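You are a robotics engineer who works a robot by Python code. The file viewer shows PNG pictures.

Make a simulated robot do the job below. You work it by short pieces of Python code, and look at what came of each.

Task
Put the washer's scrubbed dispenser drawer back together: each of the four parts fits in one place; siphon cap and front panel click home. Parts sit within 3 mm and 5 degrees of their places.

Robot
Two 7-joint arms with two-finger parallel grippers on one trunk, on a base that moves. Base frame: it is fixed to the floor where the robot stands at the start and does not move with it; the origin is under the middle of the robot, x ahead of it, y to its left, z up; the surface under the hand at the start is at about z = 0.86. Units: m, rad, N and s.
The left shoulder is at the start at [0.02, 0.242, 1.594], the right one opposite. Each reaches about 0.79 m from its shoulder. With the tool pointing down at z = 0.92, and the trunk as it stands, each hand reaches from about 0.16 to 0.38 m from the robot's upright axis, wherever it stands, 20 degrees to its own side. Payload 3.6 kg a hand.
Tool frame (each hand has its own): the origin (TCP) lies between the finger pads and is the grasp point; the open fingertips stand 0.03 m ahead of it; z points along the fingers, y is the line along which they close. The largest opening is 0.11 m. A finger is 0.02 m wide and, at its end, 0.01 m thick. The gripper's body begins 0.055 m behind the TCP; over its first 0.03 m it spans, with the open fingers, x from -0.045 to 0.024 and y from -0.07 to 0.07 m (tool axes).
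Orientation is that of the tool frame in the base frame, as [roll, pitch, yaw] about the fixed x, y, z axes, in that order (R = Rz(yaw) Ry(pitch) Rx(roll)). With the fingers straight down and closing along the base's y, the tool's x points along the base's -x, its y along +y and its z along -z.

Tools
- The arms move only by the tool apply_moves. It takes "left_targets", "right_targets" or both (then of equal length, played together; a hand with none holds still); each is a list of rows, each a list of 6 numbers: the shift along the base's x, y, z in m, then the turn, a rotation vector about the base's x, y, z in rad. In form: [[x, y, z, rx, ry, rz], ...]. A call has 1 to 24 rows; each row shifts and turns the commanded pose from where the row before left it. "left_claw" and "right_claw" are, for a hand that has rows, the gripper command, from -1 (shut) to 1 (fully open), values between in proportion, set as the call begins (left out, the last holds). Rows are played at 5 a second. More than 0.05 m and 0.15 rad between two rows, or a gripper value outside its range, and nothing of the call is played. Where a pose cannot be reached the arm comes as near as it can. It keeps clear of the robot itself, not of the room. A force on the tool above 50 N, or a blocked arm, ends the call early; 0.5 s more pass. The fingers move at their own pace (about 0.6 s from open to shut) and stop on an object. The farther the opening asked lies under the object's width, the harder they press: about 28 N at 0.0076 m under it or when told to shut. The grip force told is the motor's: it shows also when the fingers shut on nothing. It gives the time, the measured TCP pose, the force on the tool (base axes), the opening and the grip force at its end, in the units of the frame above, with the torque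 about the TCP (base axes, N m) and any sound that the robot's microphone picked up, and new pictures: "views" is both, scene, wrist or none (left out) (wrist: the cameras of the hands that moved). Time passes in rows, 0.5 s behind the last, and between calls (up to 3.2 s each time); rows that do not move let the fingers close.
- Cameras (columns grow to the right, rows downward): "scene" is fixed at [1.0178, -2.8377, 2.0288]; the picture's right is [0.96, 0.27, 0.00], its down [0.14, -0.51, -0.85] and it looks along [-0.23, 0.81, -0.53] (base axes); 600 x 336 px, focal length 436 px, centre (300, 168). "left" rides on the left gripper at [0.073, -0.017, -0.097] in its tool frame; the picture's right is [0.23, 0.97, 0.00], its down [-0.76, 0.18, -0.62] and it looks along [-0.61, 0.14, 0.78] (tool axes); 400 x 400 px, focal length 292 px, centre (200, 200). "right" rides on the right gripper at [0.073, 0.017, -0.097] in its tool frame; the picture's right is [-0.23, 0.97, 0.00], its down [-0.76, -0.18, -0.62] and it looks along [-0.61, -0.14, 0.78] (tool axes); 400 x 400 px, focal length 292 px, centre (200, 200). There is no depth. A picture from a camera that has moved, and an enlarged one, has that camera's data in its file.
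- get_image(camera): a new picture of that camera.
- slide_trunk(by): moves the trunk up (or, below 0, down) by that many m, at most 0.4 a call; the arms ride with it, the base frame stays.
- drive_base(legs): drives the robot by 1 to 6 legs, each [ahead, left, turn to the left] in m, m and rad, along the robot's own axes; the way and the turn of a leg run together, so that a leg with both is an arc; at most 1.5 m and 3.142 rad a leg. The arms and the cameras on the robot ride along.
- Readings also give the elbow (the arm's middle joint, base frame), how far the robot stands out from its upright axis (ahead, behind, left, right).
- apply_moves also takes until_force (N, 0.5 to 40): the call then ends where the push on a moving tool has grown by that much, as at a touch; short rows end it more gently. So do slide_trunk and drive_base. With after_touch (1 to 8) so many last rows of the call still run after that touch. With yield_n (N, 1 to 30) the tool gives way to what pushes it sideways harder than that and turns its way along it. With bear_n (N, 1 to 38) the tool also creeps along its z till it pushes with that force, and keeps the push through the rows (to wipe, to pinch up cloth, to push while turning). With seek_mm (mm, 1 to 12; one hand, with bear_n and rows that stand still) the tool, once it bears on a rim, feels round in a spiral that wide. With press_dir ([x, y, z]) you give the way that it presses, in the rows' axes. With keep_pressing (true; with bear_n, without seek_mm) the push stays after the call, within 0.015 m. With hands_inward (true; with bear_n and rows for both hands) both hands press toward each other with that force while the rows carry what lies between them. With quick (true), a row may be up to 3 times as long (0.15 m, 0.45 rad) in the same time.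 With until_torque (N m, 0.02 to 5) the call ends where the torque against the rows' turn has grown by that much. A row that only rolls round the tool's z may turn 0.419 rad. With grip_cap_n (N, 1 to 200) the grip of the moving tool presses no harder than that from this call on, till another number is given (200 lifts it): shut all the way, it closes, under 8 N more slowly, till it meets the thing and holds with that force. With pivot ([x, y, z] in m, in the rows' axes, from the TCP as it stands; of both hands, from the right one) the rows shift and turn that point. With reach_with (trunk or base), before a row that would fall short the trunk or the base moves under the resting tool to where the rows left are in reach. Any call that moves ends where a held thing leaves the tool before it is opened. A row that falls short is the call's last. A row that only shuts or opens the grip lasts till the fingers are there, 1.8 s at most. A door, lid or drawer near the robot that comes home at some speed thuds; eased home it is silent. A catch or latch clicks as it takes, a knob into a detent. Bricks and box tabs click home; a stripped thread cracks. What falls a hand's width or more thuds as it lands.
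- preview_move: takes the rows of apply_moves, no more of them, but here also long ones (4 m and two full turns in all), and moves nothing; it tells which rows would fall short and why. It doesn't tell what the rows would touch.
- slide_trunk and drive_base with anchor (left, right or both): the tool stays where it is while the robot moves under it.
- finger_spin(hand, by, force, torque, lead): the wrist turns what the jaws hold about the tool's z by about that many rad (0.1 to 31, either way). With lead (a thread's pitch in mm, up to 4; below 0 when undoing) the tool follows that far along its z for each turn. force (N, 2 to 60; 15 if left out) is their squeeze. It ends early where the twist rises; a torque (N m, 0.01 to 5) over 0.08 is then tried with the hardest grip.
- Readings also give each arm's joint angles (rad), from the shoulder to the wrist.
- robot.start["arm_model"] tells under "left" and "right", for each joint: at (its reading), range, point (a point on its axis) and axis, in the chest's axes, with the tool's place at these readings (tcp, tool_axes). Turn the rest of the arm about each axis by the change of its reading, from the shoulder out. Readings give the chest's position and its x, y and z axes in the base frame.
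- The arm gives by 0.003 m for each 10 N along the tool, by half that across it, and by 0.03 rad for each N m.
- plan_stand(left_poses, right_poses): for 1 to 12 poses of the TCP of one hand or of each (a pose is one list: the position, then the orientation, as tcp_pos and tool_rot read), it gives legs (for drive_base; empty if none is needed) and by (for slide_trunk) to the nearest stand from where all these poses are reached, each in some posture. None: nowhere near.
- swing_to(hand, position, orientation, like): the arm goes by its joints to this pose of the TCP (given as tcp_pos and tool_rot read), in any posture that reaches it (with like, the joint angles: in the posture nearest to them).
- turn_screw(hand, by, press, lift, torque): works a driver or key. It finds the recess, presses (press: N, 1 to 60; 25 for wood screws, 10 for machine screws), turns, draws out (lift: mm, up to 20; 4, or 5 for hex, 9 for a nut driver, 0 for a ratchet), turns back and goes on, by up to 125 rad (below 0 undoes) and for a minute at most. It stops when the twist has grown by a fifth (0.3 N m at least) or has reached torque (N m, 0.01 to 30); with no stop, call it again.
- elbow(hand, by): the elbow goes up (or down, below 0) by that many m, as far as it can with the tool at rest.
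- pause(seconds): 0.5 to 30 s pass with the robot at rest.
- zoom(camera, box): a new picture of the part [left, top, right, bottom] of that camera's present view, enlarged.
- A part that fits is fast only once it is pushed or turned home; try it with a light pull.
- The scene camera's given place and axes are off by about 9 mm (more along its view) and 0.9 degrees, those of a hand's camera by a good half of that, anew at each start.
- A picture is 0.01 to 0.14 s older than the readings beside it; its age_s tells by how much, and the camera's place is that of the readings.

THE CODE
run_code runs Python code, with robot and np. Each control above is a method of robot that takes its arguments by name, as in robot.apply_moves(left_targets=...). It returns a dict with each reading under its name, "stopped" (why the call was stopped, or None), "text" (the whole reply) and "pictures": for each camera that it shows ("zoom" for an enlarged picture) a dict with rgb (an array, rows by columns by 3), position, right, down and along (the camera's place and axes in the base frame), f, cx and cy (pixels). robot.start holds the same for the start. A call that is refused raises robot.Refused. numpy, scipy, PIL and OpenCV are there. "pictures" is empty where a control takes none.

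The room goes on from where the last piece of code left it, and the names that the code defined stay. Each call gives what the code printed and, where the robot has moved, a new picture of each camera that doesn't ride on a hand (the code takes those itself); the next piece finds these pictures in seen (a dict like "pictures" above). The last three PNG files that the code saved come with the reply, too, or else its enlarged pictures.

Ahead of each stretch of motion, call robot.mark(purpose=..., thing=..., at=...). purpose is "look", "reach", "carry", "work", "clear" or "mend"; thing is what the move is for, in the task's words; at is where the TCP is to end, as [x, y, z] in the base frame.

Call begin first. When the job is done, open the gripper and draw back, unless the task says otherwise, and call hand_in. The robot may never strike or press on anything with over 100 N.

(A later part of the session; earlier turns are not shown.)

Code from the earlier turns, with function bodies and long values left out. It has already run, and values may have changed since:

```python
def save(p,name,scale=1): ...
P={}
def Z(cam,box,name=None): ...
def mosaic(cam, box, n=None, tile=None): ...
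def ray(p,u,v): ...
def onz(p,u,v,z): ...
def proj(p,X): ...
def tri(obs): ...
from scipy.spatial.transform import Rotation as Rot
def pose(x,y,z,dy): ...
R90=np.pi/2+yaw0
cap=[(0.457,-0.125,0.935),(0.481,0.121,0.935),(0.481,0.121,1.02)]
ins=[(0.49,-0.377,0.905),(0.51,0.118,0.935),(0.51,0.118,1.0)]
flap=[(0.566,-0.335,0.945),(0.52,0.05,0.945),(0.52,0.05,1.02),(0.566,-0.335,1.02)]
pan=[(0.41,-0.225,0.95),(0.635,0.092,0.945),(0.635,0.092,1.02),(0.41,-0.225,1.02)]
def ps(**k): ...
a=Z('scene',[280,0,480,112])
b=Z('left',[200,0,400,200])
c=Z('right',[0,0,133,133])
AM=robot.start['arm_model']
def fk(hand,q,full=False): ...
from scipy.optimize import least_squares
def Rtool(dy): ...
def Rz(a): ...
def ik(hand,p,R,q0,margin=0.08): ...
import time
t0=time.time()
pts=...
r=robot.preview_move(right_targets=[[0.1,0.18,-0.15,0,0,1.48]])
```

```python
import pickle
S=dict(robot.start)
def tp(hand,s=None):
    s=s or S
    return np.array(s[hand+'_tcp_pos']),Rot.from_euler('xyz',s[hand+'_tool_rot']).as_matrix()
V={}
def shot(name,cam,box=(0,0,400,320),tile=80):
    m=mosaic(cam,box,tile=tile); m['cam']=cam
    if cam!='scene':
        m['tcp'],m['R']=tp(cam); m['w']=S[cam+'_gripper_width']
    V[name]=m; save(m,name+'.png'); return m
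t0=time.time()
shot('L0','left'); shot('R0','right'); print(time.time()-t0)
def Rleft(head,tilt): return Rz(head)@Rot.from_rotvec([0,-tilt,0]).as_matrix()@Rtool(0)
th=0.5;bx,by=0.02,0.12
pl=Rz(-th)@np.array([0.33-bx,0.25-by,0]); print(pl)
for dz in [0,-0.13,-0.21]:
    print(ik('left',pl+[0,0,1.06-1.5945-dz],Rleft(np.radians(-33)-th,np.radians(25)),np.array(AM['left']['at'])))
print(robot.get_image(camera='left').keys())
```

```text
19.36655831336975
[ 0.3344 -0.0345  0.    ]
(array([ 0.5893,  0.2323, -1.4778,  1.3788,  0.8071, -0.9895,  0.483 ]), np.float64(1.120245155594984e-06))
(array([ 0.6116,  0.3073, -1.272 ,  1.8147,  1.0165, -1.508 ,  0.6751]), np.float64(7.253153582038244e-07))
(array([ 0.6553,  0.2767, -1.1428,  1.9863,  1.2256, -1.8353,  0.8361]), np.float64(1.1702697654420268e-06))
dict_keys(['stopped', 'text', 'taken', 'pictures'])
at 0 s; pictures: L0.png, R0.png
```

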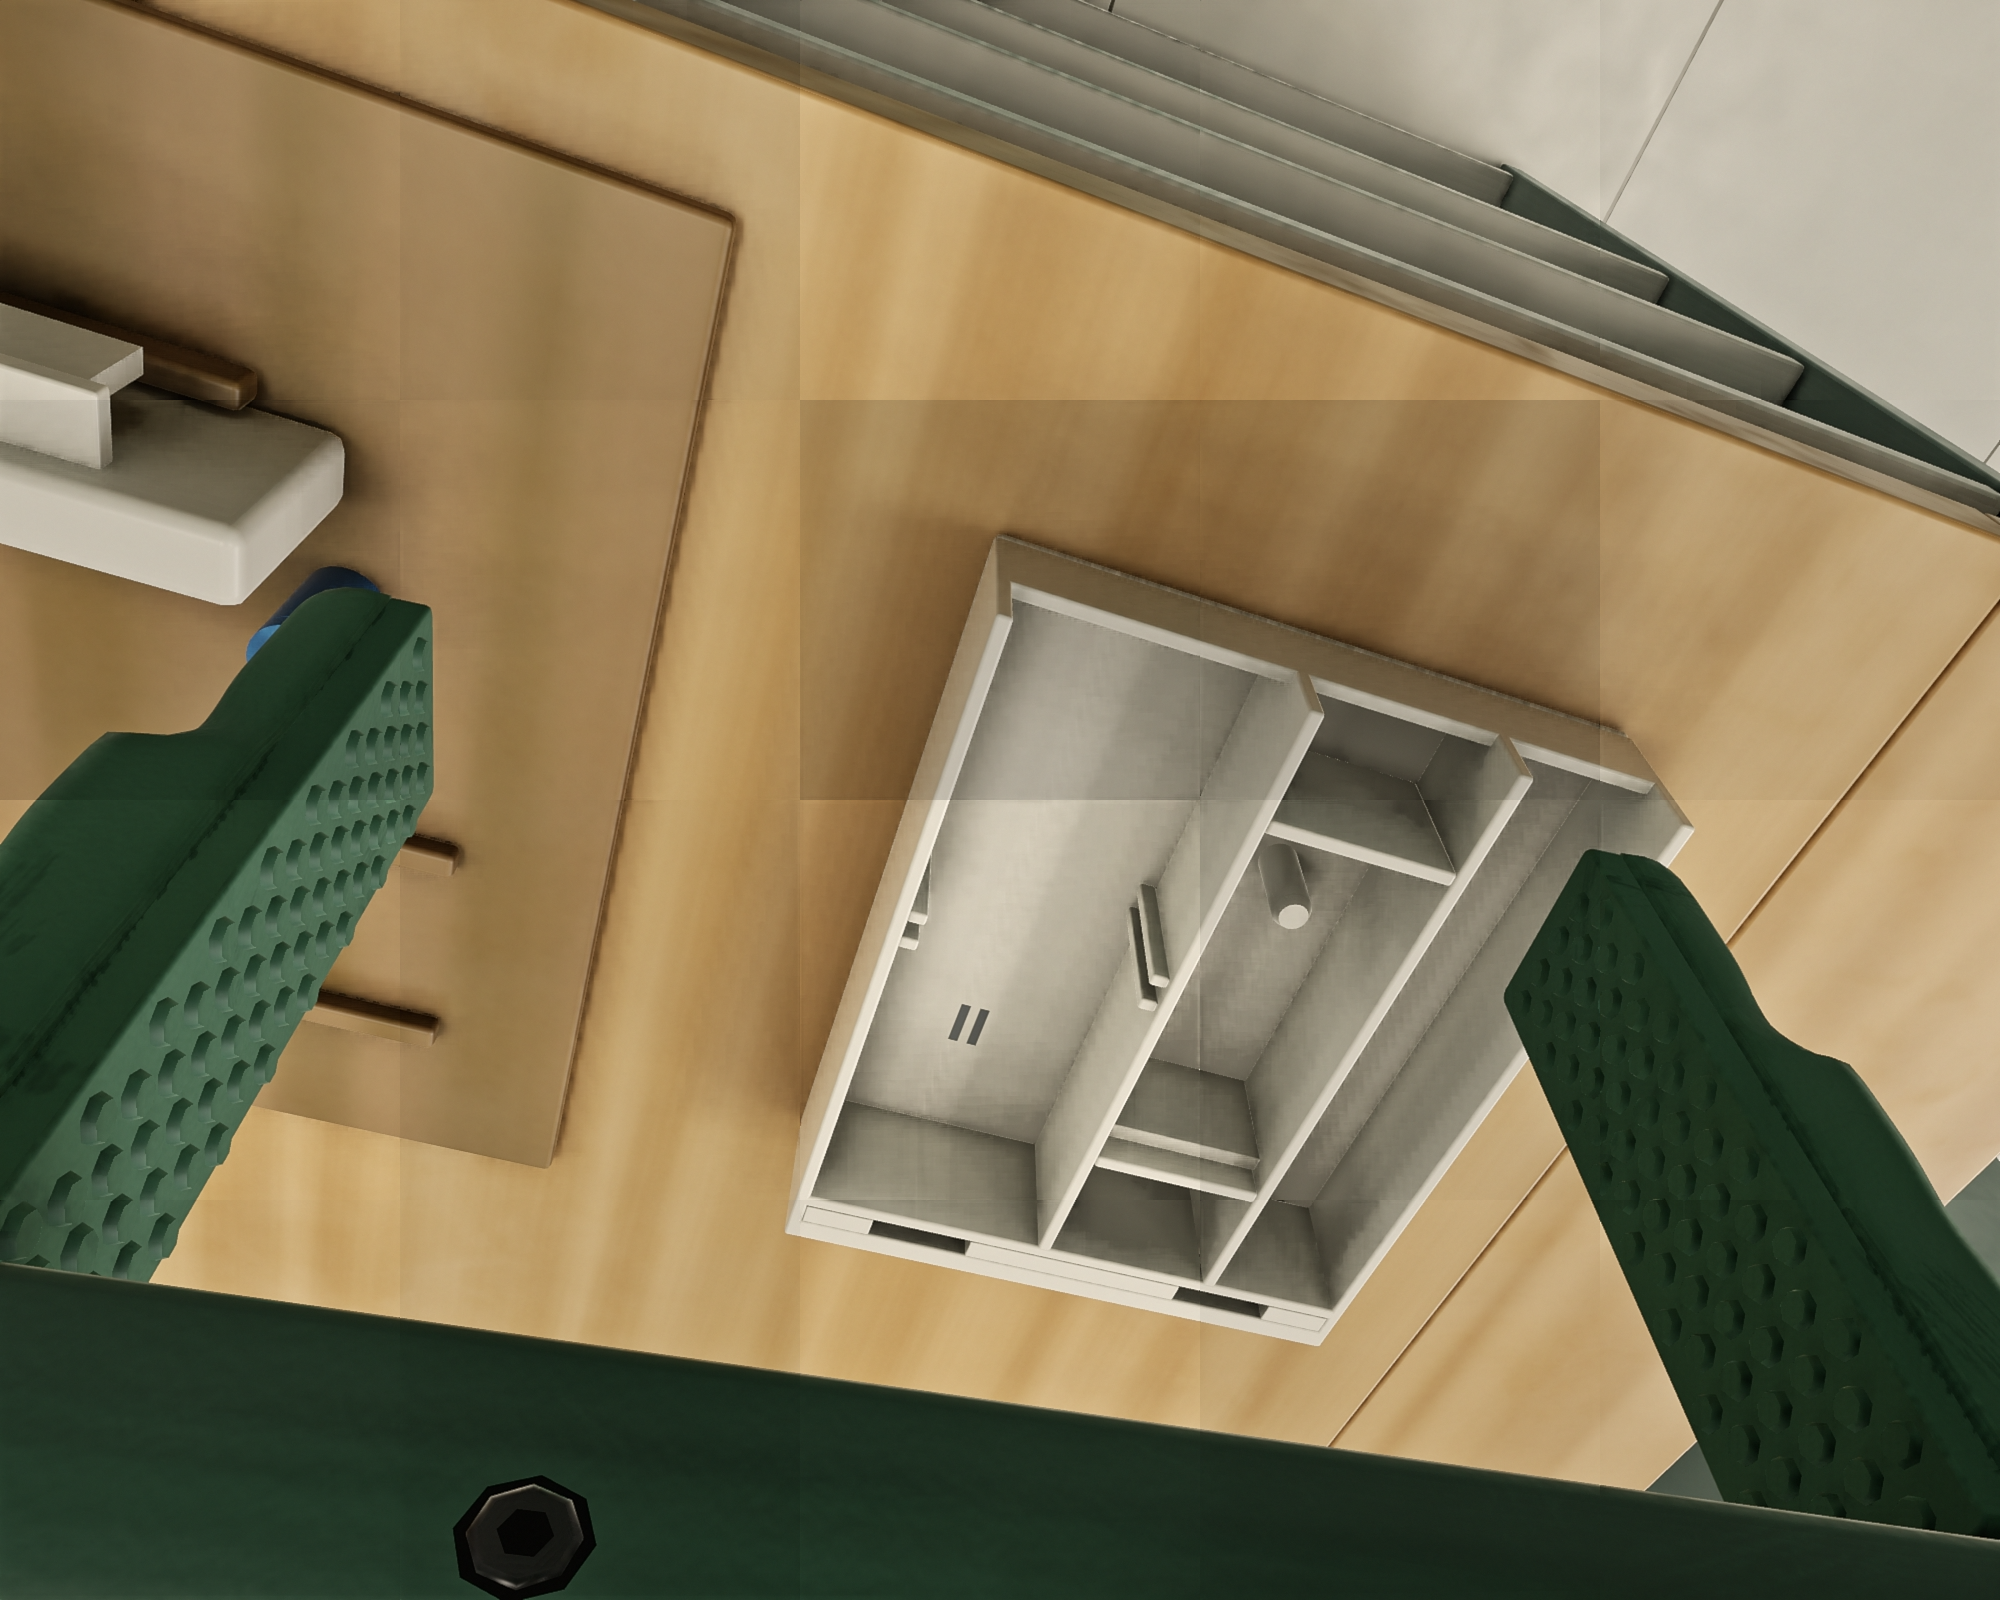

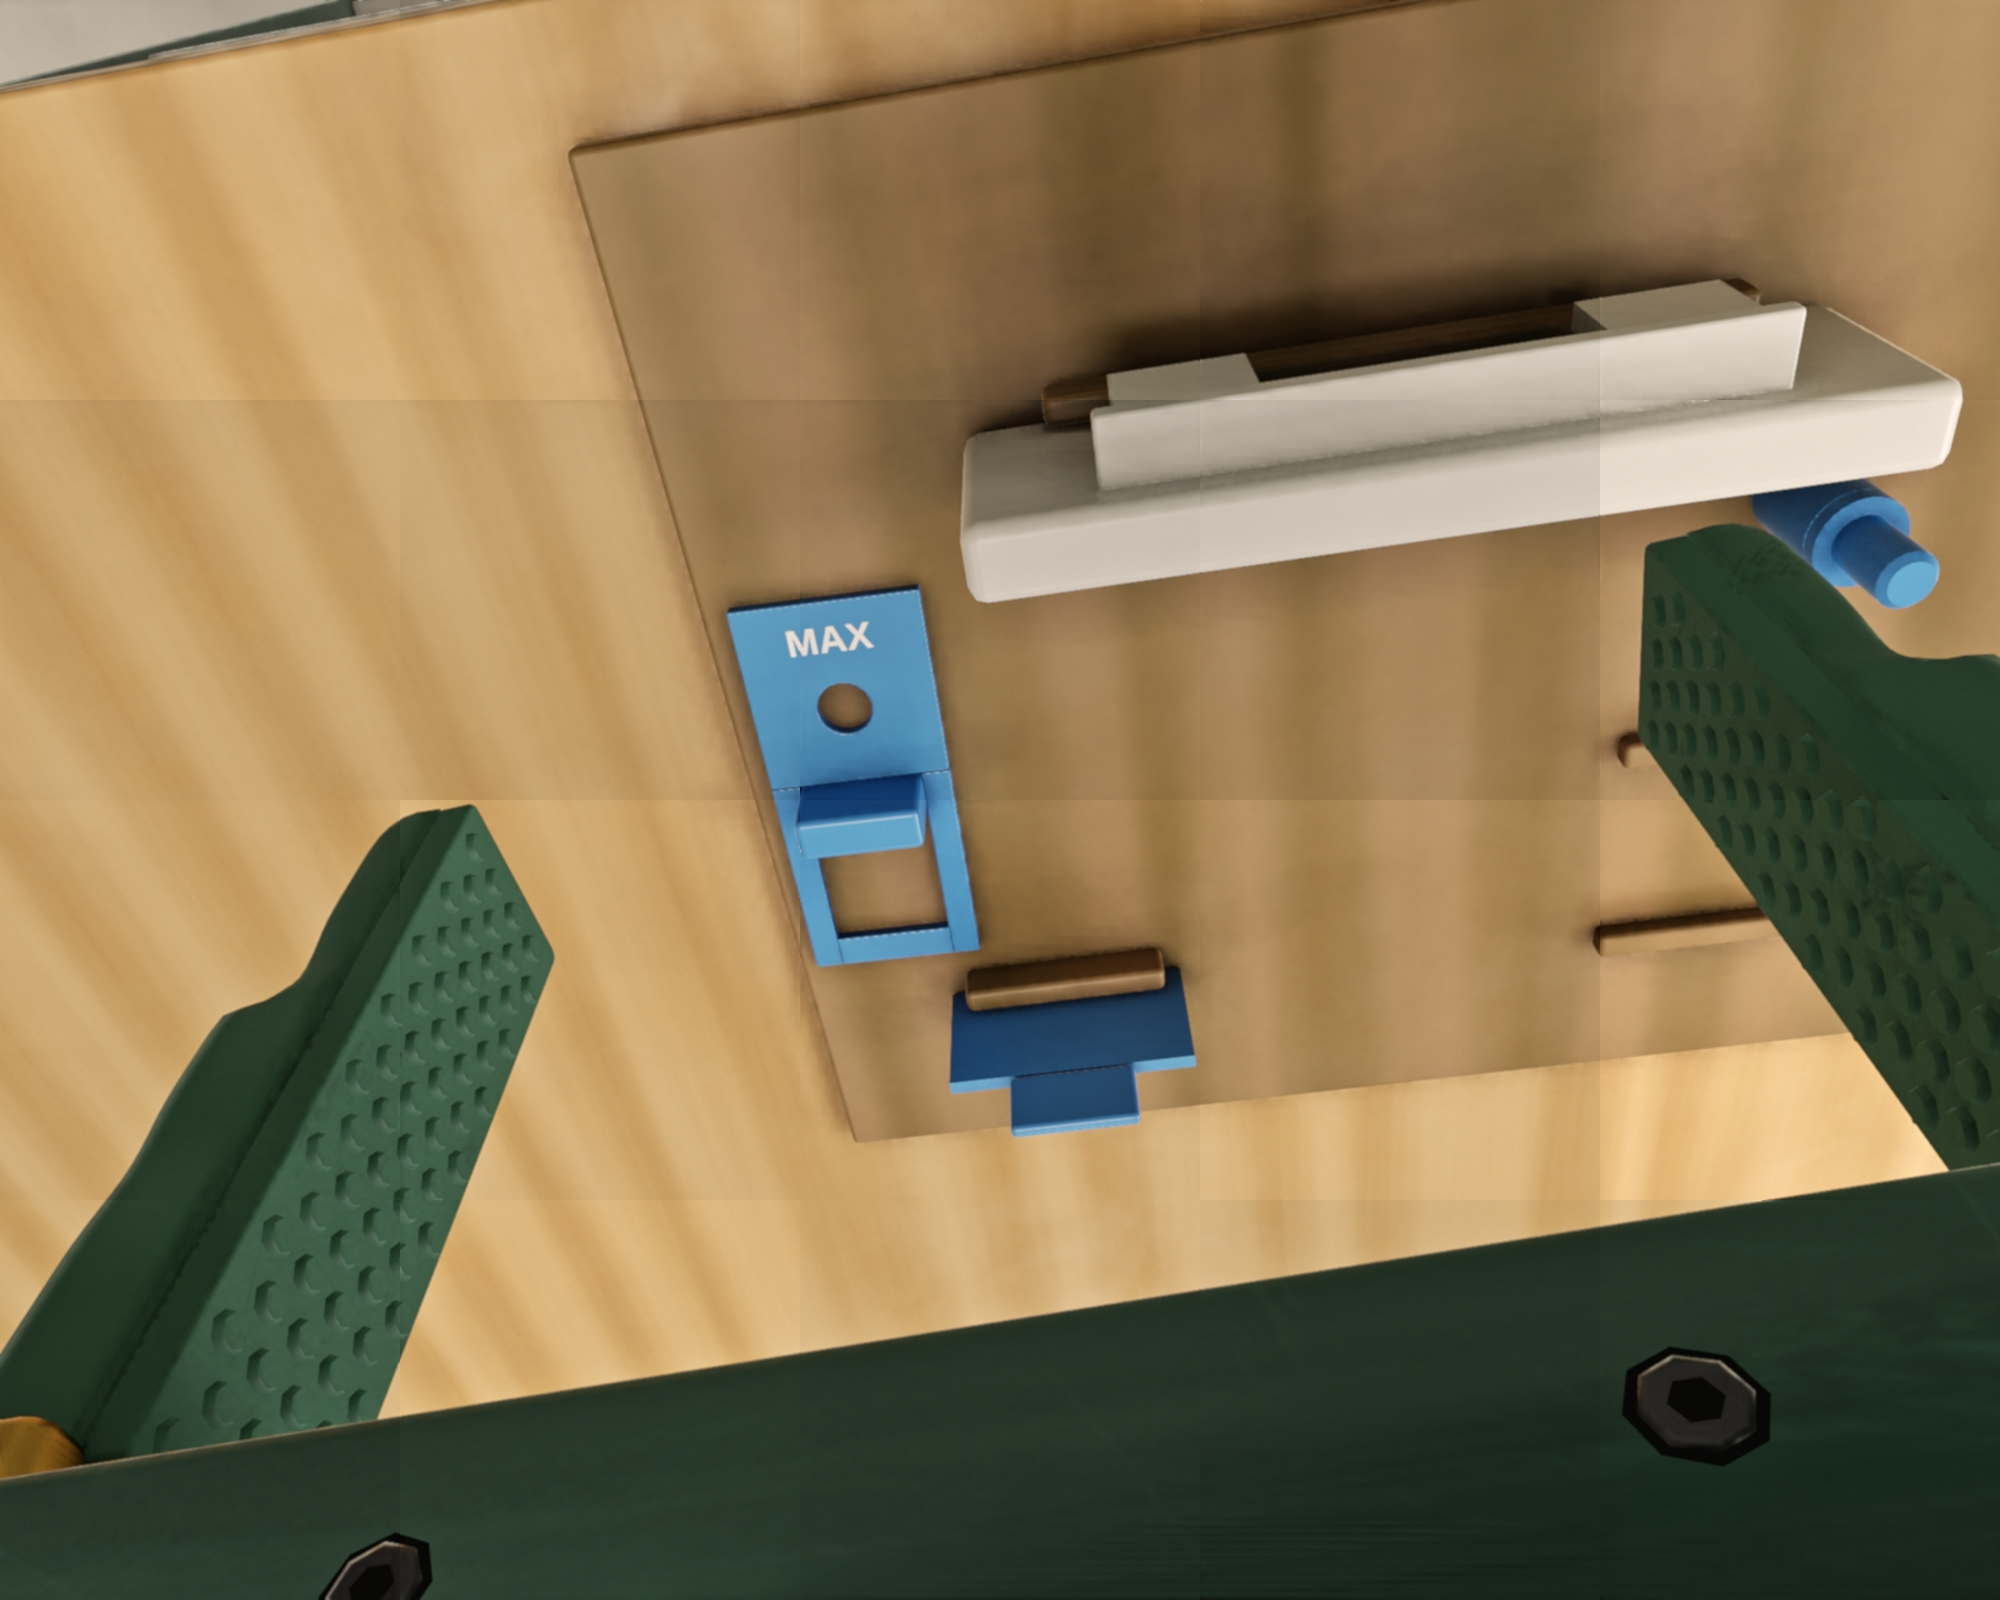

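```python
LOG=[]
def upd(r,show=True):
    global S
    S={**S,**{k:v for k,v in r.items() if k!='pictures'}}
    LOG.append({k:v for k,v in r.items() if k!='pictures'})
    if show: print(r['text'])
    return r
def path_rows(hand,way,R1=None,n=None,step=0.035,astep=0.12,smooth=True,rfrac=(0,1)):
    p0,R0=tp(hand)
    W=np.array([p0]+[np.array(w,float) for w in way])
    seg=np.linalg.norm(np.diff(W,axis=0),axis=1); L=seg.sum(); cum=np.r_[0,np.cumsum(seg)]
    rv=np.zeros(3) if R1 is None else Rot.from_matrix(R1@R0.T).as_rotvec()
    if n is None: n=int(max(2,np.ceil(L/step),np.ceil(np.linalg.norm(rv)/astep/(rfrac[1]-rfrac[0]))))+1
    w=np.ones(n)
    if smooth and n>=4: w[0]=0.6; w[-1]=0.4; w[-2]=0.8
    s=np.r_[0,np.cumsum(w)]/w.sum()
    Pp=np.stack([np.interp(s*L,cum,W[:,k]) for k in range(3)],1) if L>1e-6 else np.tile(p0,(n+1,1))
    sr=np.clip((s-rfrac[0])/(rfrac[1]-rfrac[0]),0,1)
    return [list(map(float,np.r_[Pp[i+1]-Pp[i],rv*(sr[i+1]-sr[i])])) for i in range(n)]
for c,n in (('left','L0'),('right','R0')):
    m=V[n]
    print(c,[proj(m,m['tcp']+m['R']@np.array([sx*0.01,sy*0.055,0.03])).round() for sy in(-1,1) for sx in (1,-1)])
rr=path_rows('right',[(0.455,-0.165,1.13)],Rtool(R90),n=13)
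rl=path_rows('left',[(0.335,0.015,1.12)],Rleft(np.radians(-50),0),n=13)
pv=robot.preview_move(left_targets=rl,right_targets=rr); print(pv['text'])
if 'short' not in pv['text']:
    robot.mark(purpose='reach',thing='siphon cap',at=[0.455,-0.165,1.13])
    r=upd(robot.apply_moves(left_targets=rl,right_targets=rr,views='wrist'))
    save(r['pictures']['left'],'left.png',2); save(r['pictures']['right'],'right.png',2)
```

```text
left [array([436., 598.]), array([438., 785.]), array([1548.,  831.]), array([1466.,  982.])]
right [array([443., 829.]), array([526., 979.]), array([1547.,  595.]), array([1547.,  781.])]
every row is in reach
time: 3.1
left_tcp_pos: [0.3352, 0.0148, 1.1198]
left_tool_rot: [3.141, 0.002, 2.262]
left_contact_force: [-0.2, -0.9, -0.1]
left_moment: [0.01, 0.01, 0.01]
left_gripper_width: 0.1097
left_finger_force: 0.1
left_joint angles: [0.593, 0.182, -1.241, 1.499, 1.215, -1.883, 0.88]
left_elbow: [0.2013, 0.2708, 1.3424]
right_tcp_pos: [0.4548, -0.163, 1.1295]
right_tool_rot: [-3.14, 0.0, -1.654]
right_contact_force: [0.0, 0.0, 0.6]
right_moment: [-0.01, -0.02, 0.0]
right_gripper_width: 0.1101
right_finger_force: 0.0
right_joint angles: [0.401, -0.084, -0.143, 1.269, 2.424, 2.065, 1.119]
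right_elbow: [0.1679, -0.2141, 1.3188]
left joints allow a turn about the tool's z of: [4.014, -2.443]
right joints allow a turn about the tool's z of: [0.524, -4.363]
trunk travel left (down, up): [-0.707, 0.056]
robot x, y, heading: [0.0024, -0.0023, 0.001]
stands out: [0.525, 0.271, 0.339, 0.3]
chest position: [0.0002, -0.0012, 1.5935]
chest axes: [[1.0, 0.0, -0.0013], [0.0, 1.0, 0.0], [0.0013, 0.0, 1.0]]
at 3 s; pictures: scene, left.png, right.png
```

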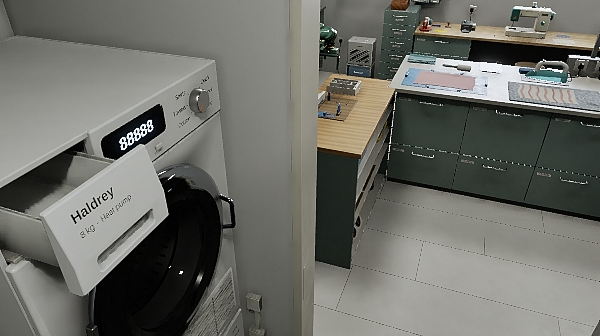

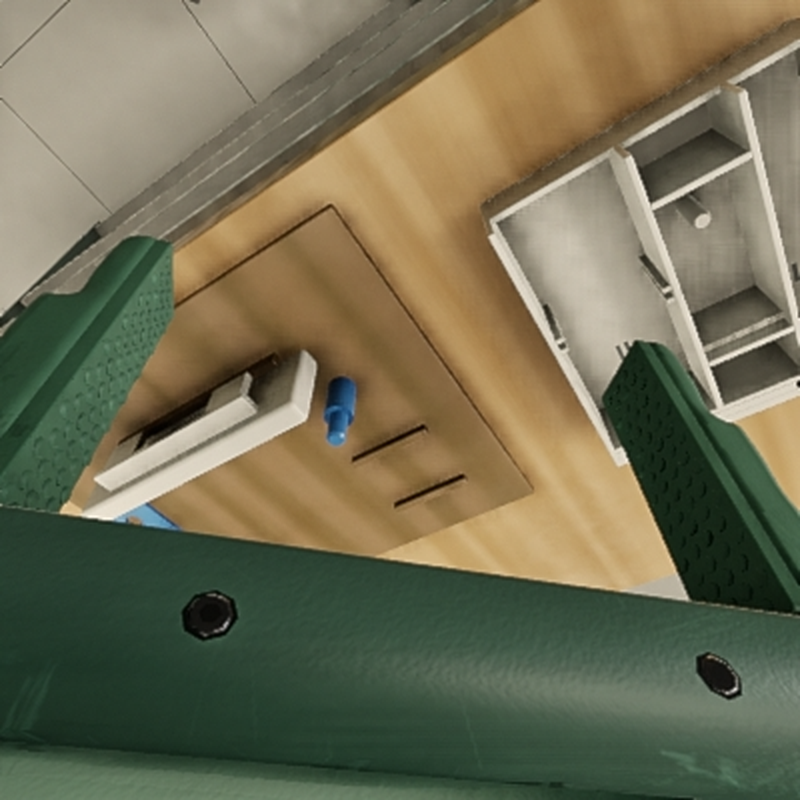

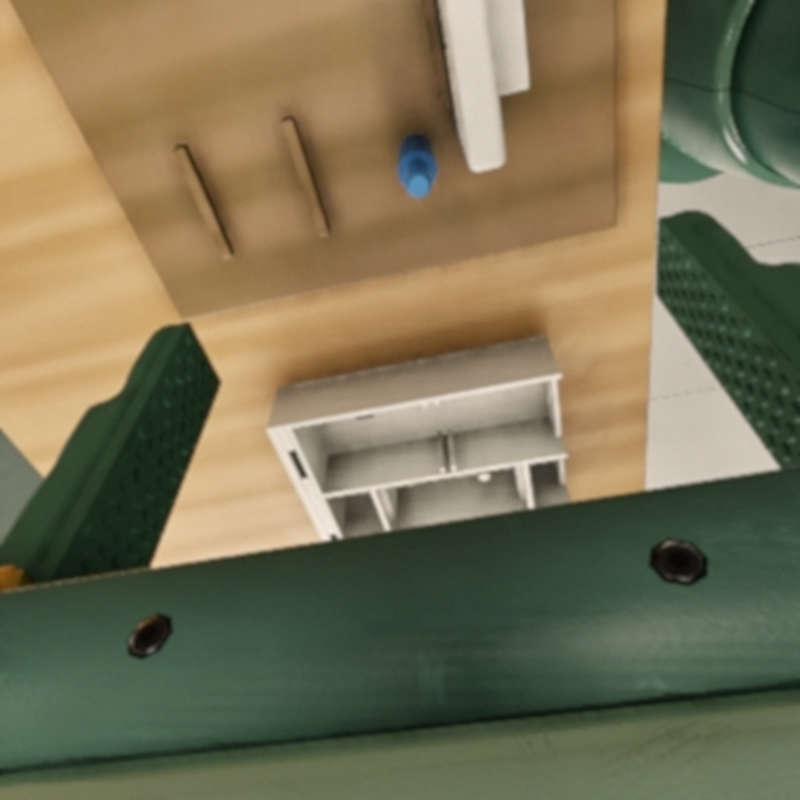

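```python
shot('L1','left'); shot('R1','right')
for z in (0,0.15,0.3):
    print(z,[onz(V['L1'],u,0,z)[:2] for u in (0,300,600,900)])
    print('   ',[onz(V['R1'],*uv,z)[:2] for uv in [(1660,455),(1740,452),(1810,430),(1660,330),(1880,440),(2000,465)]])
for n in V: print(n,V[n]['R'].T@(V[n]['position']-V[n]['tcp']),V[n]['R'].T@V[n]['along'],V[n]['R'].T@V[n]['right'])
```

```text
0 [array([-0.0691, -0.5453]), array([ 0.0559, -0.3806]), array([ 0.1809, -0.2158]), array([ 0.3059, -0.0511])]
    [array([0.0383, 0.3152]), array([-0.0246,  0.333 ]), array([-0.0792,  0.332 ]), array([0.0344, 0.2147]), array([-0.134 ,  0.3581]), array([-0.2297,  0.4104])]
0.15 [array([-0.0267, -0.4708]), array([ 0.0829, -0.3263]), array([ 0.1925, -0.1819]), array([ 0.3021, -0.0375])]
    [array([0.0863, 0.2481]), array([0.0311, 0.2637]), array([-0.0168,  0.2629]), array([0.0829, 0.1599]), array([-0.0649,  0.2858]), array([-0.1489,  0.3317])]
0.3 [array([ 0.0157, -0.3962]), array([ 0.1099, -0.2721]), array([ 0.2041, -0.148 ]), array([ 0.2983, -0.0238])]
    [array([0.1344, 0.1811]), array([0.0868, 0.1945]), array([0.0456, 0.1938]), array([0.1314, 0.1052]), array([0.0042, 0.2135]), array([-0.0681,  0.253 ])]
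L0 [ 0.0746 -0.0169 -0.097 ] [-0.6074  0.1388  0.7821] [0.2247 0.9744 0.0016]
R0 [ 0.0745  0.0184 -0.0979] [-0.6069 -0.1407  0.7822] [-0.2274  0.9738 -0.0012]
L1 [ 0.0727 -0.018  -0.0975] [-0.6071  0.1421  0.7818] [0.2283 0.9735 0.0004]
R1 [ 0.0721  0.0174 -0.0978] [-0.6065 -0.1427  0.7822] [-0.228   0.9736  0.0007]
at 3 s; pictures: L1.png, R1.png
```

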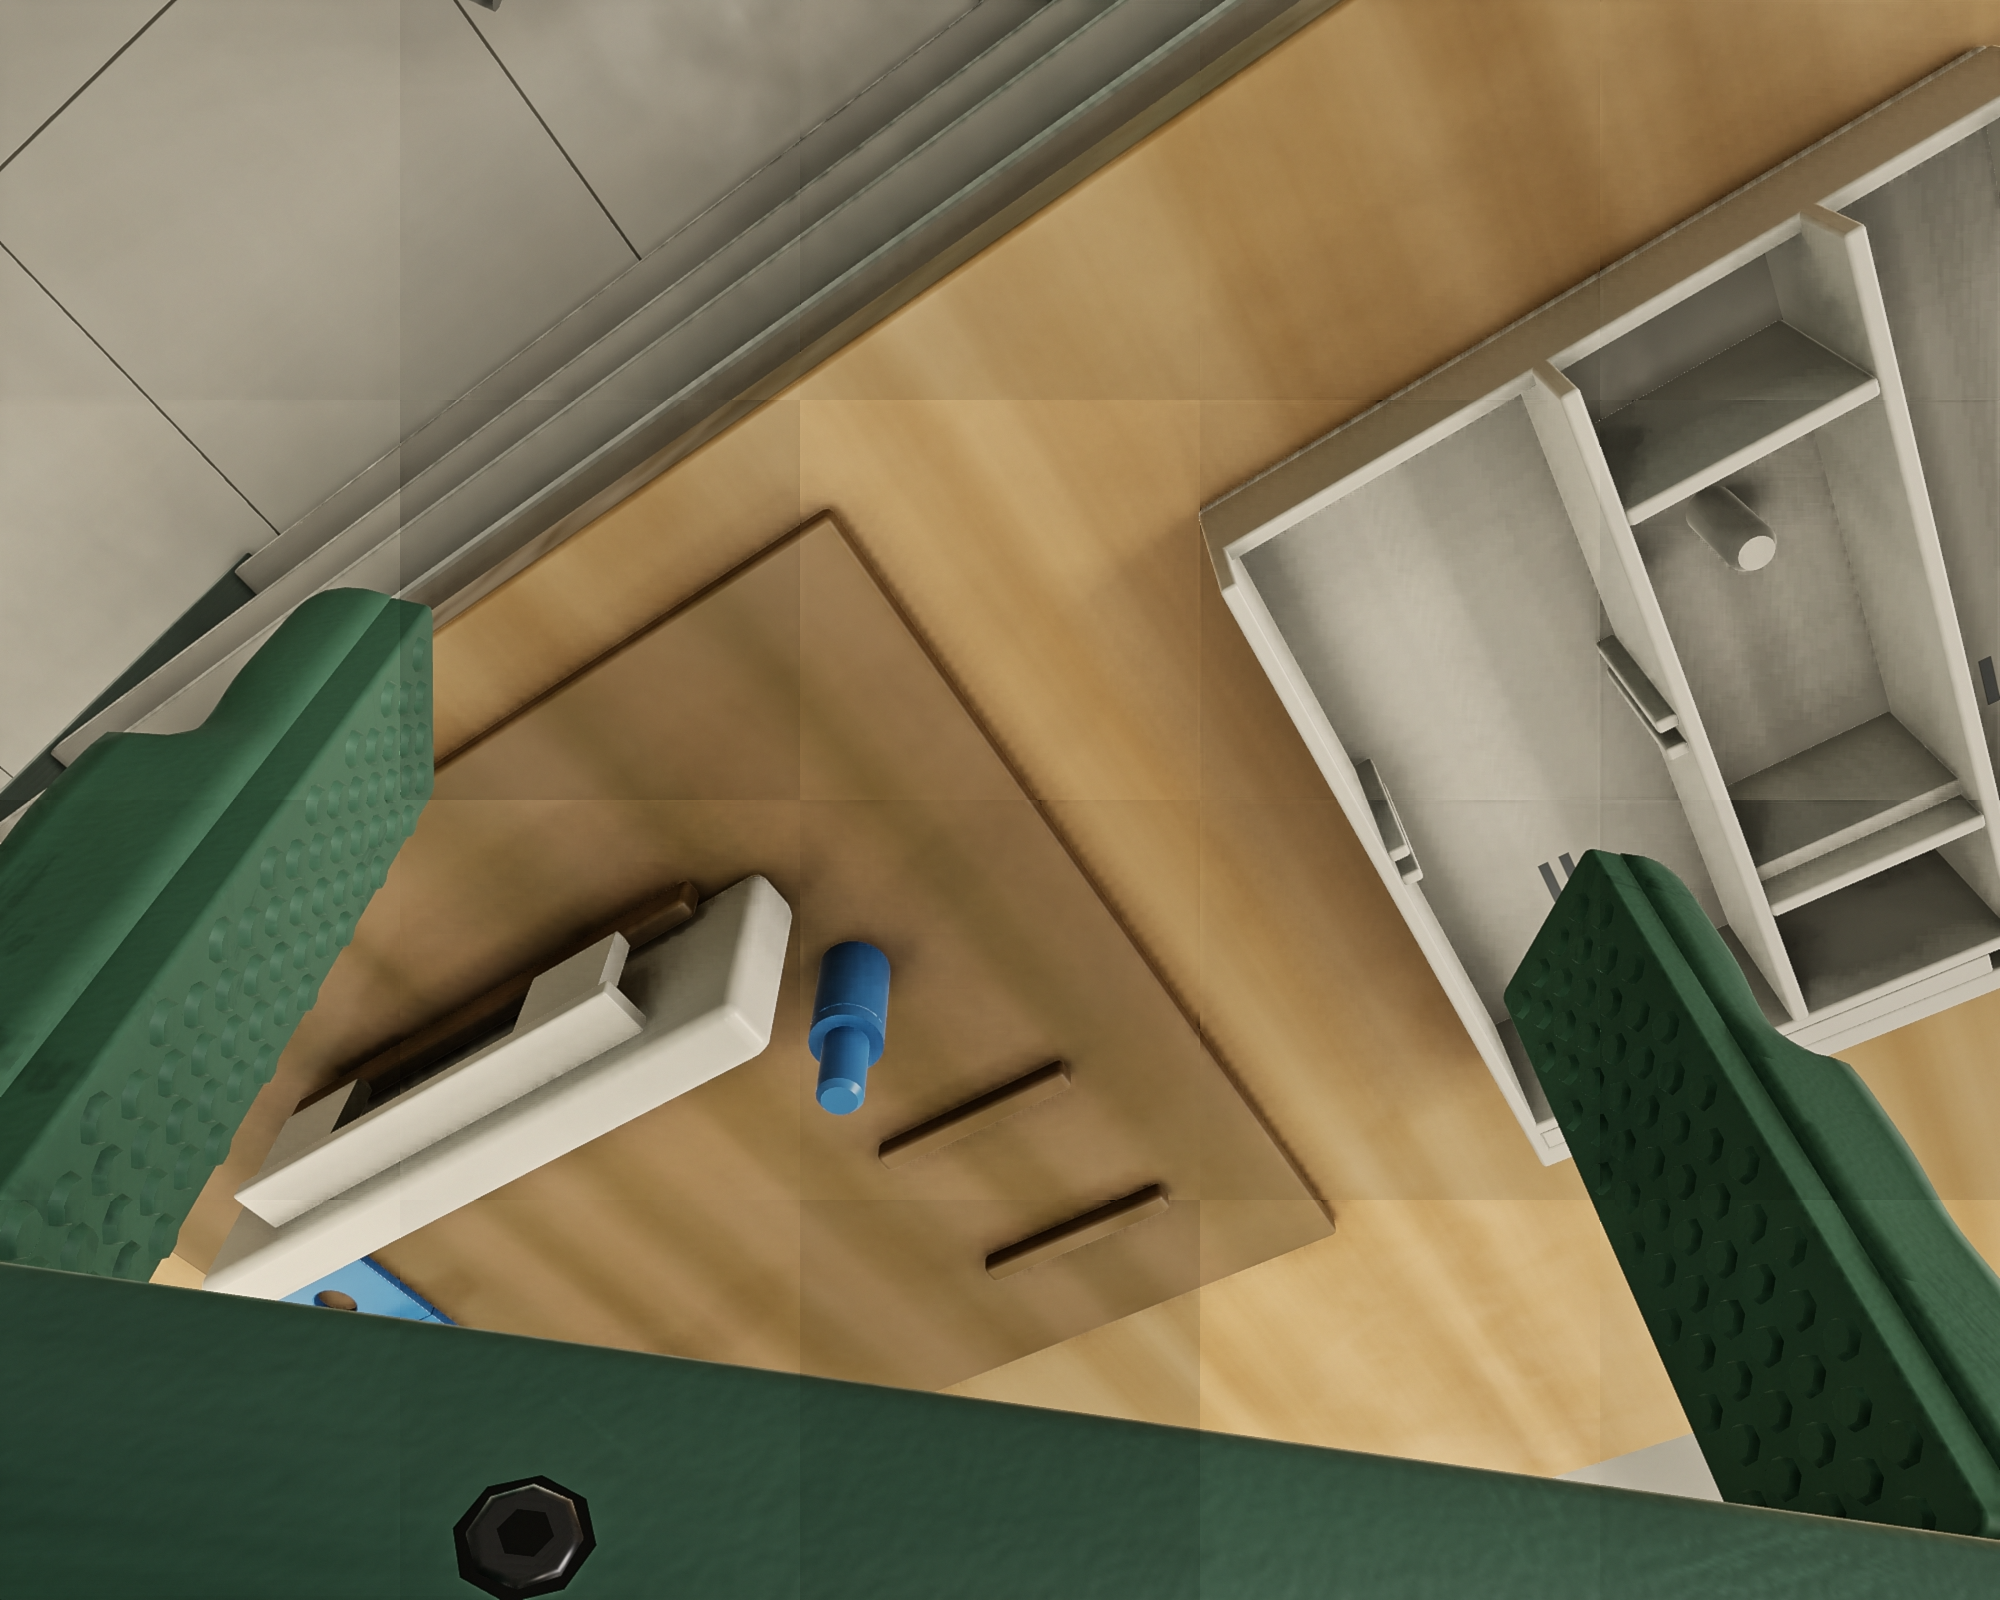

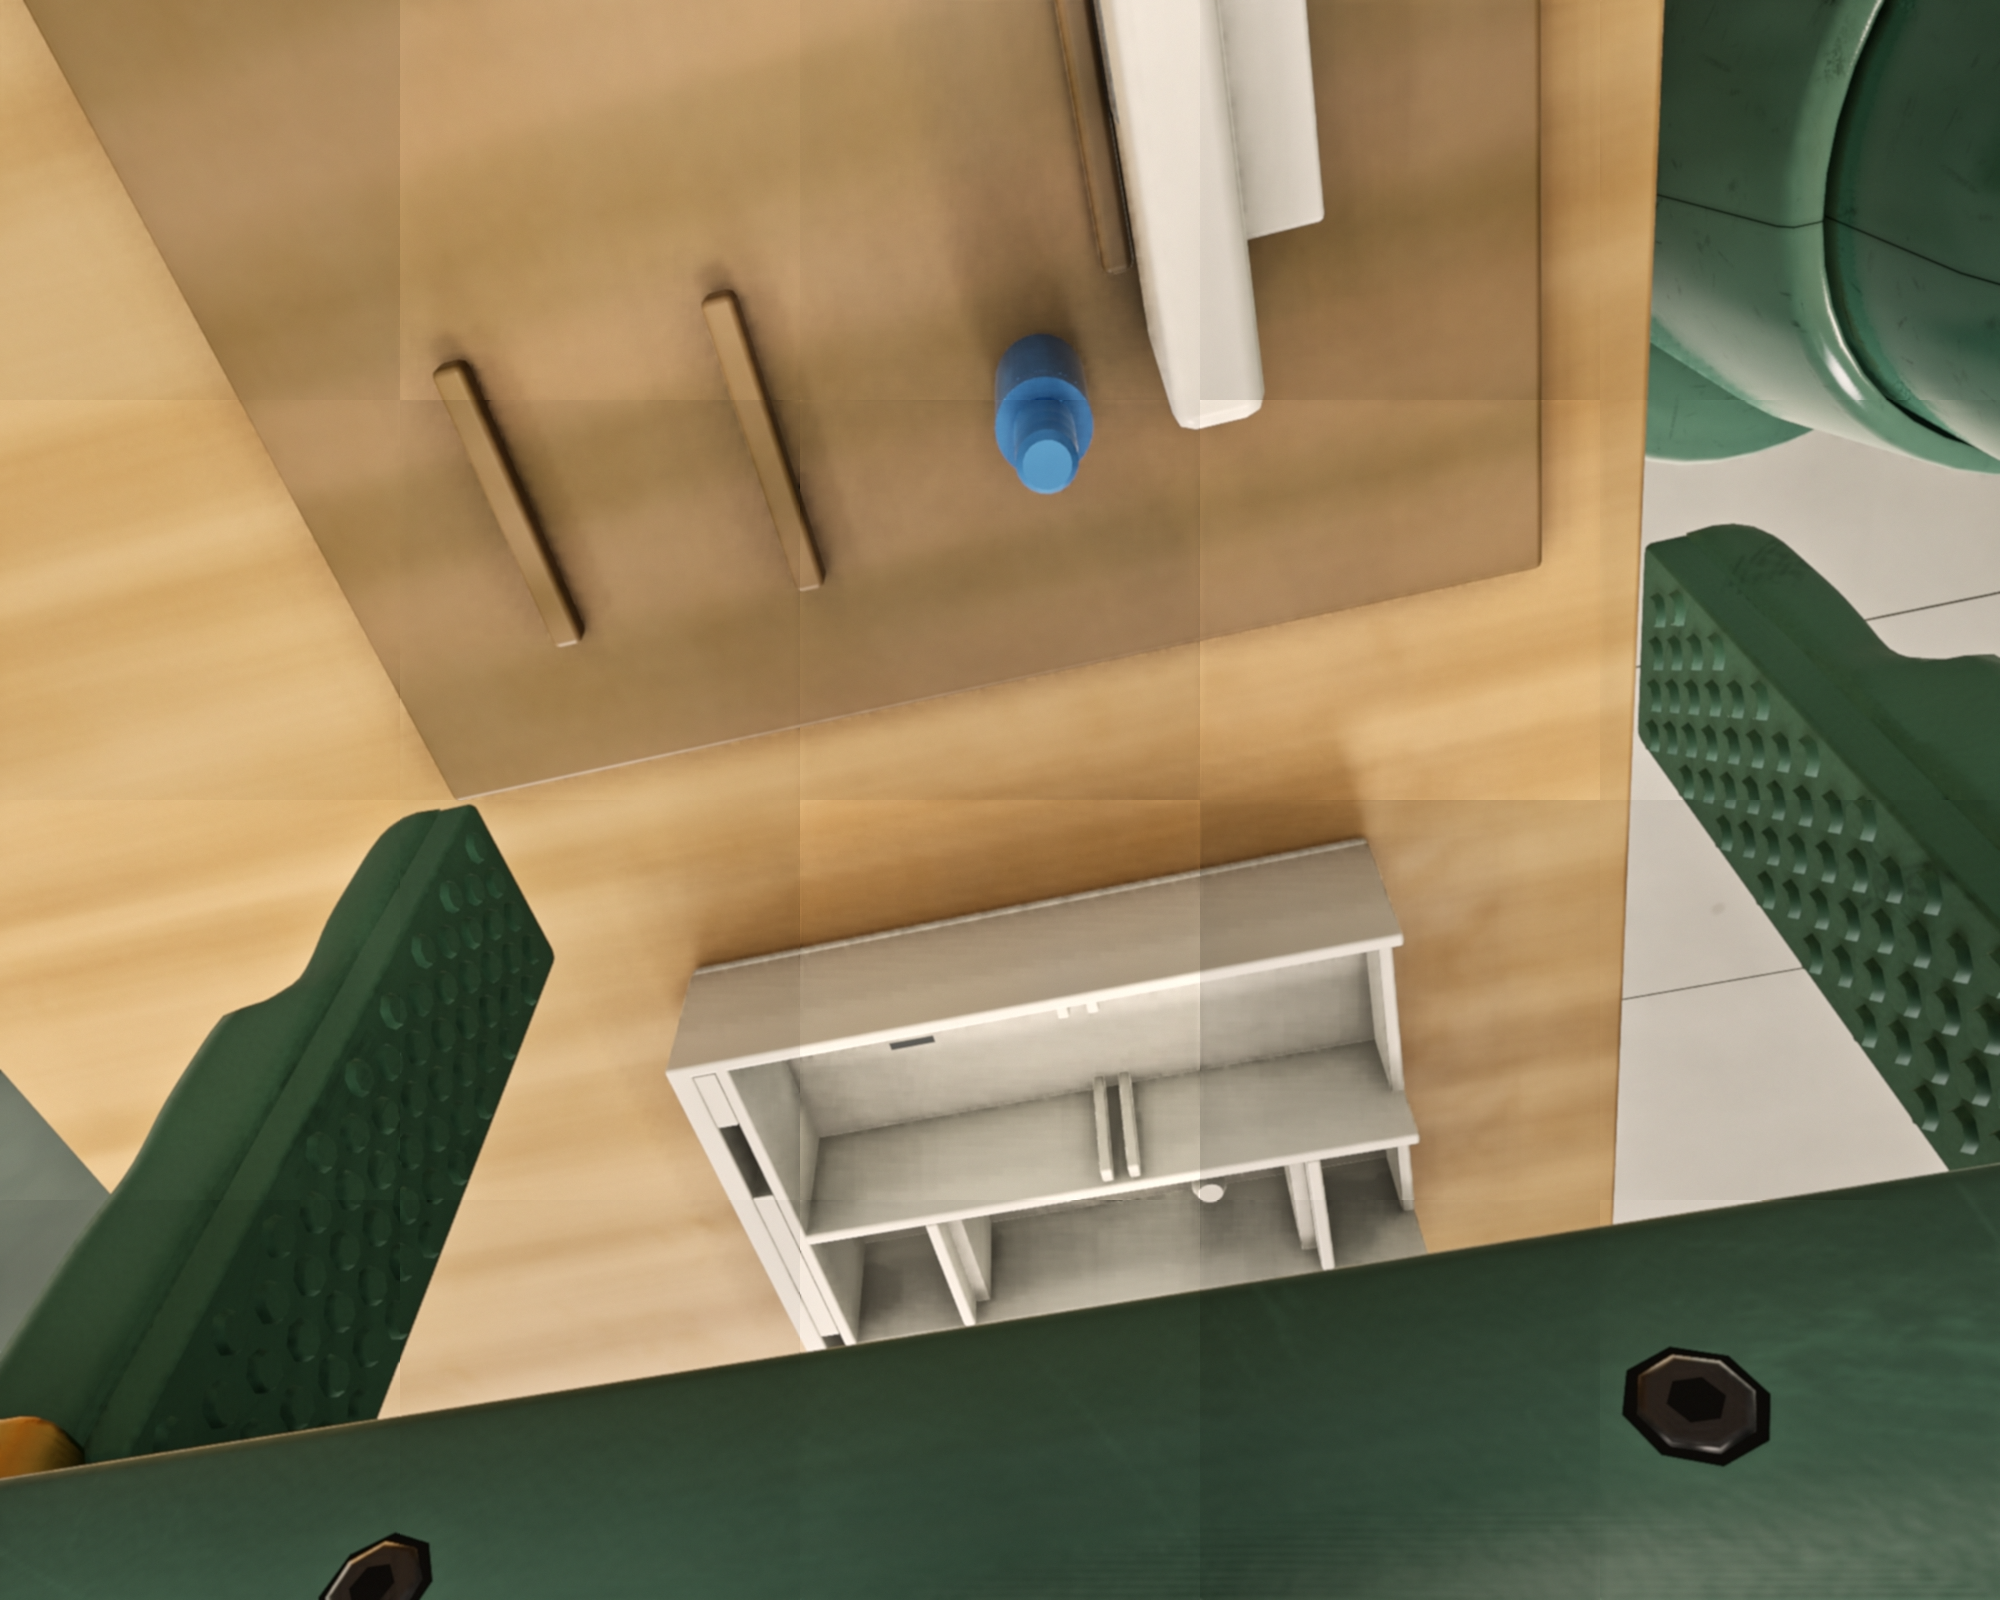

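```python
robot.mark(purpose='reach',thing='siphon cap',at=[0.455,-0.165,1.13])
r=upd(robot.drive_base(legs=[[0.044,0.112,0.5]],anchor='right'))
for c in ('left','right'):
    p=robot.get_image(camera=c)['pictures'][c]; save(p,c+'.png',2); print(p['position'])
print(V['R1']['position'])
```

```text
time: 7.7
left_tcp_pos: [0.3013, 0.2885, 1.1187]
left_tool_rot: [3.14, 0.001, 2.76]
left_contact_force: [0.0, 0.4, 1.2]
left_moment: [0.01, 0.01, -0.02]
left_gripper_width: 0.1097
left_finger_force: 0.1
left_joint angles: [0.592, 0.182, -1.241, 1.499, 1.213, -1.88, 0.88]
left_elbow: [0.0651, 0.4513, 1.3383]
right_tcp_pos: [0.453, -0.1687, 1.1285]
right_tool_rot: [3.138, 0.0, -1.66]
right_contact_force: [-0.4, -0.3, -0.1]
right_moment: [0.0, 0.01, 0.01]
right_gripper_width: 0.1101
right_finger_force: 0.0
right_joint angles: [-0.194, 0.274, 0.489, 1.803, 2.716, 2.178, 1.0]
right_elbow: [0.1637, -0.1873, 1.2973]
trunk travel left (down, up): [-0.706, 0.057]
robot x, y, heading: [0.0119, 0.1145, 0.488]
stands out: [0.395, 0.325, 0.339, 0.535]
chest position: [0.0154, 0.1158, 1.593]
chest axes: [[0.8799, 0.4752, -0.0011], [-0.4752, 0.8799, 0.0004], [0.0012, 0.0001, 1.0]]
[0.2277 0.2986 1.2169]
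[ 0.43   -0.2388  1.2263]
[ 0.4313 -0.2334  1.2273]
at 8 s; pictures: scene, left.png, right.png
```

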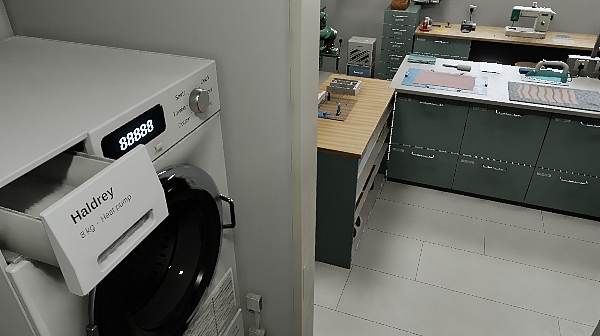

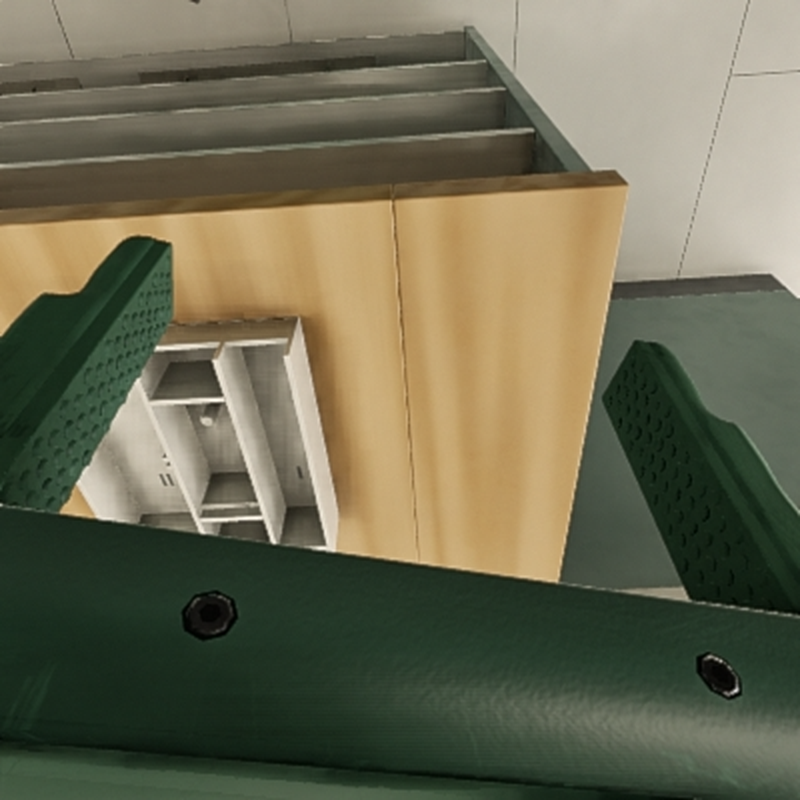

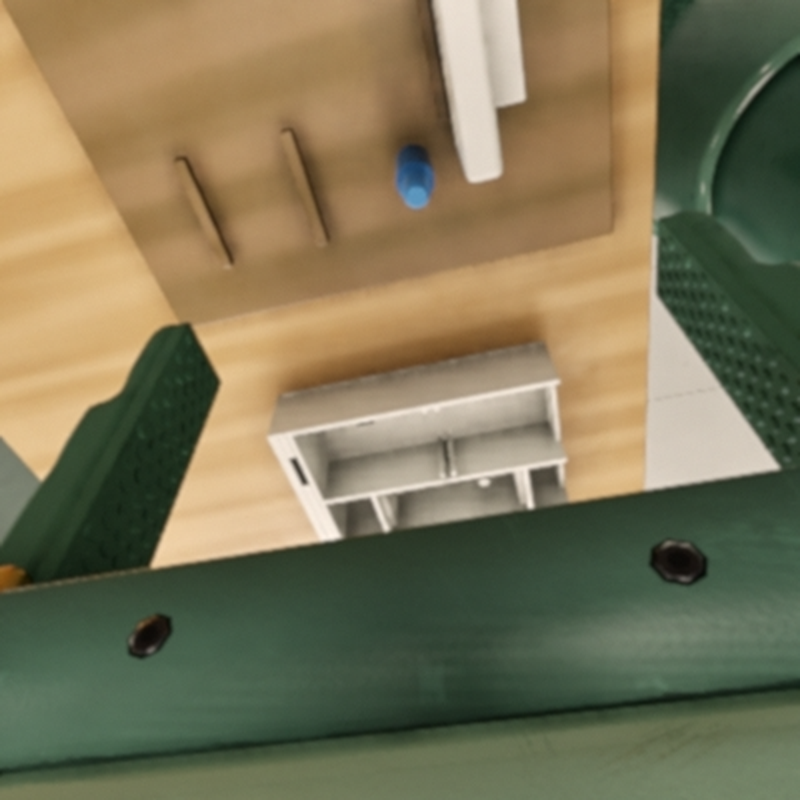

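```python
shot('L2','left',box=(0,80,320,320))
def ikw(hand,p,R,dz=0,q0=None):
    C=np.array(S['chest axes']).T; c=np.array(S['chest position'])+[0,0,dz]
    return ik(hand,C.T@(np.array(p)-c),C.T@R,np.array(S[hand+'_joint angles']) if q0 is None else q0)
print(ikw('left',*tp('left'),dz=-0.12))
robot.mark(purpose='reach',thing='siphon cap',at=[0.453,-0.169,1.008])
r=upd(robot.slide_trunk(by=-0.12,anchor='left'))
shot('R2','right')
```

```text
(array([ 0.8524,  0.255 , -1.3056,  1.795 ,  1.6586, -2.1771,  1.2671]), np.float64(7.091846369670946e-06))
time: 10.2
left_tcp_pos: [0.3024, 0.2879, 1.1188]
left_tool_rot: [3.14, 0.001, 2.76]
left_contact_force: [0.0, -0.2, -0.4]
left_moment: [-0.01, -0.03, 0.01]
left_gripper_width: 0.1097
left_finger_force: 0.1
left_joint angles: [0.784, 0.23, -1.222, 1.806, 1.66, -2.293, 1.295]
left_elbow: [0.0944, 0.4869, 1.258]
right_tcp_pos: [0.4532, -0.1686, 1.0115]
right_tool_rot: [3.136, 0.0, -1.661]
right_contact_force: [0.5, 0.2, -0.8]
right_moment: [0.01, -0.02, -0.04]
right_gripper_width: 0.1101
right_finger_force: 0.0
right_joint angles: [0.145, -0.126, 0.93, 1.812, 2.143, 2.25, 0.382]
right_elbow: [0.1952, -0.0442, 1.1655]
trunk travel left (down, up): [-0.586, 0.177]
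robot x, y, heading: [0.0119, 0.1145, 0.488]
stands out: [0.395, 0.325, 0.346, 0.535]
chest position: [0.0182, 0.118, 1.4732]
chest axes: [[0.8799, 0.4751, -0.009], [-0.4751, 0.8799, 0.0001], [0.008, 0.0042, 1.0]]
at 10 s; pictures: scene, L2.png, R2.png
```

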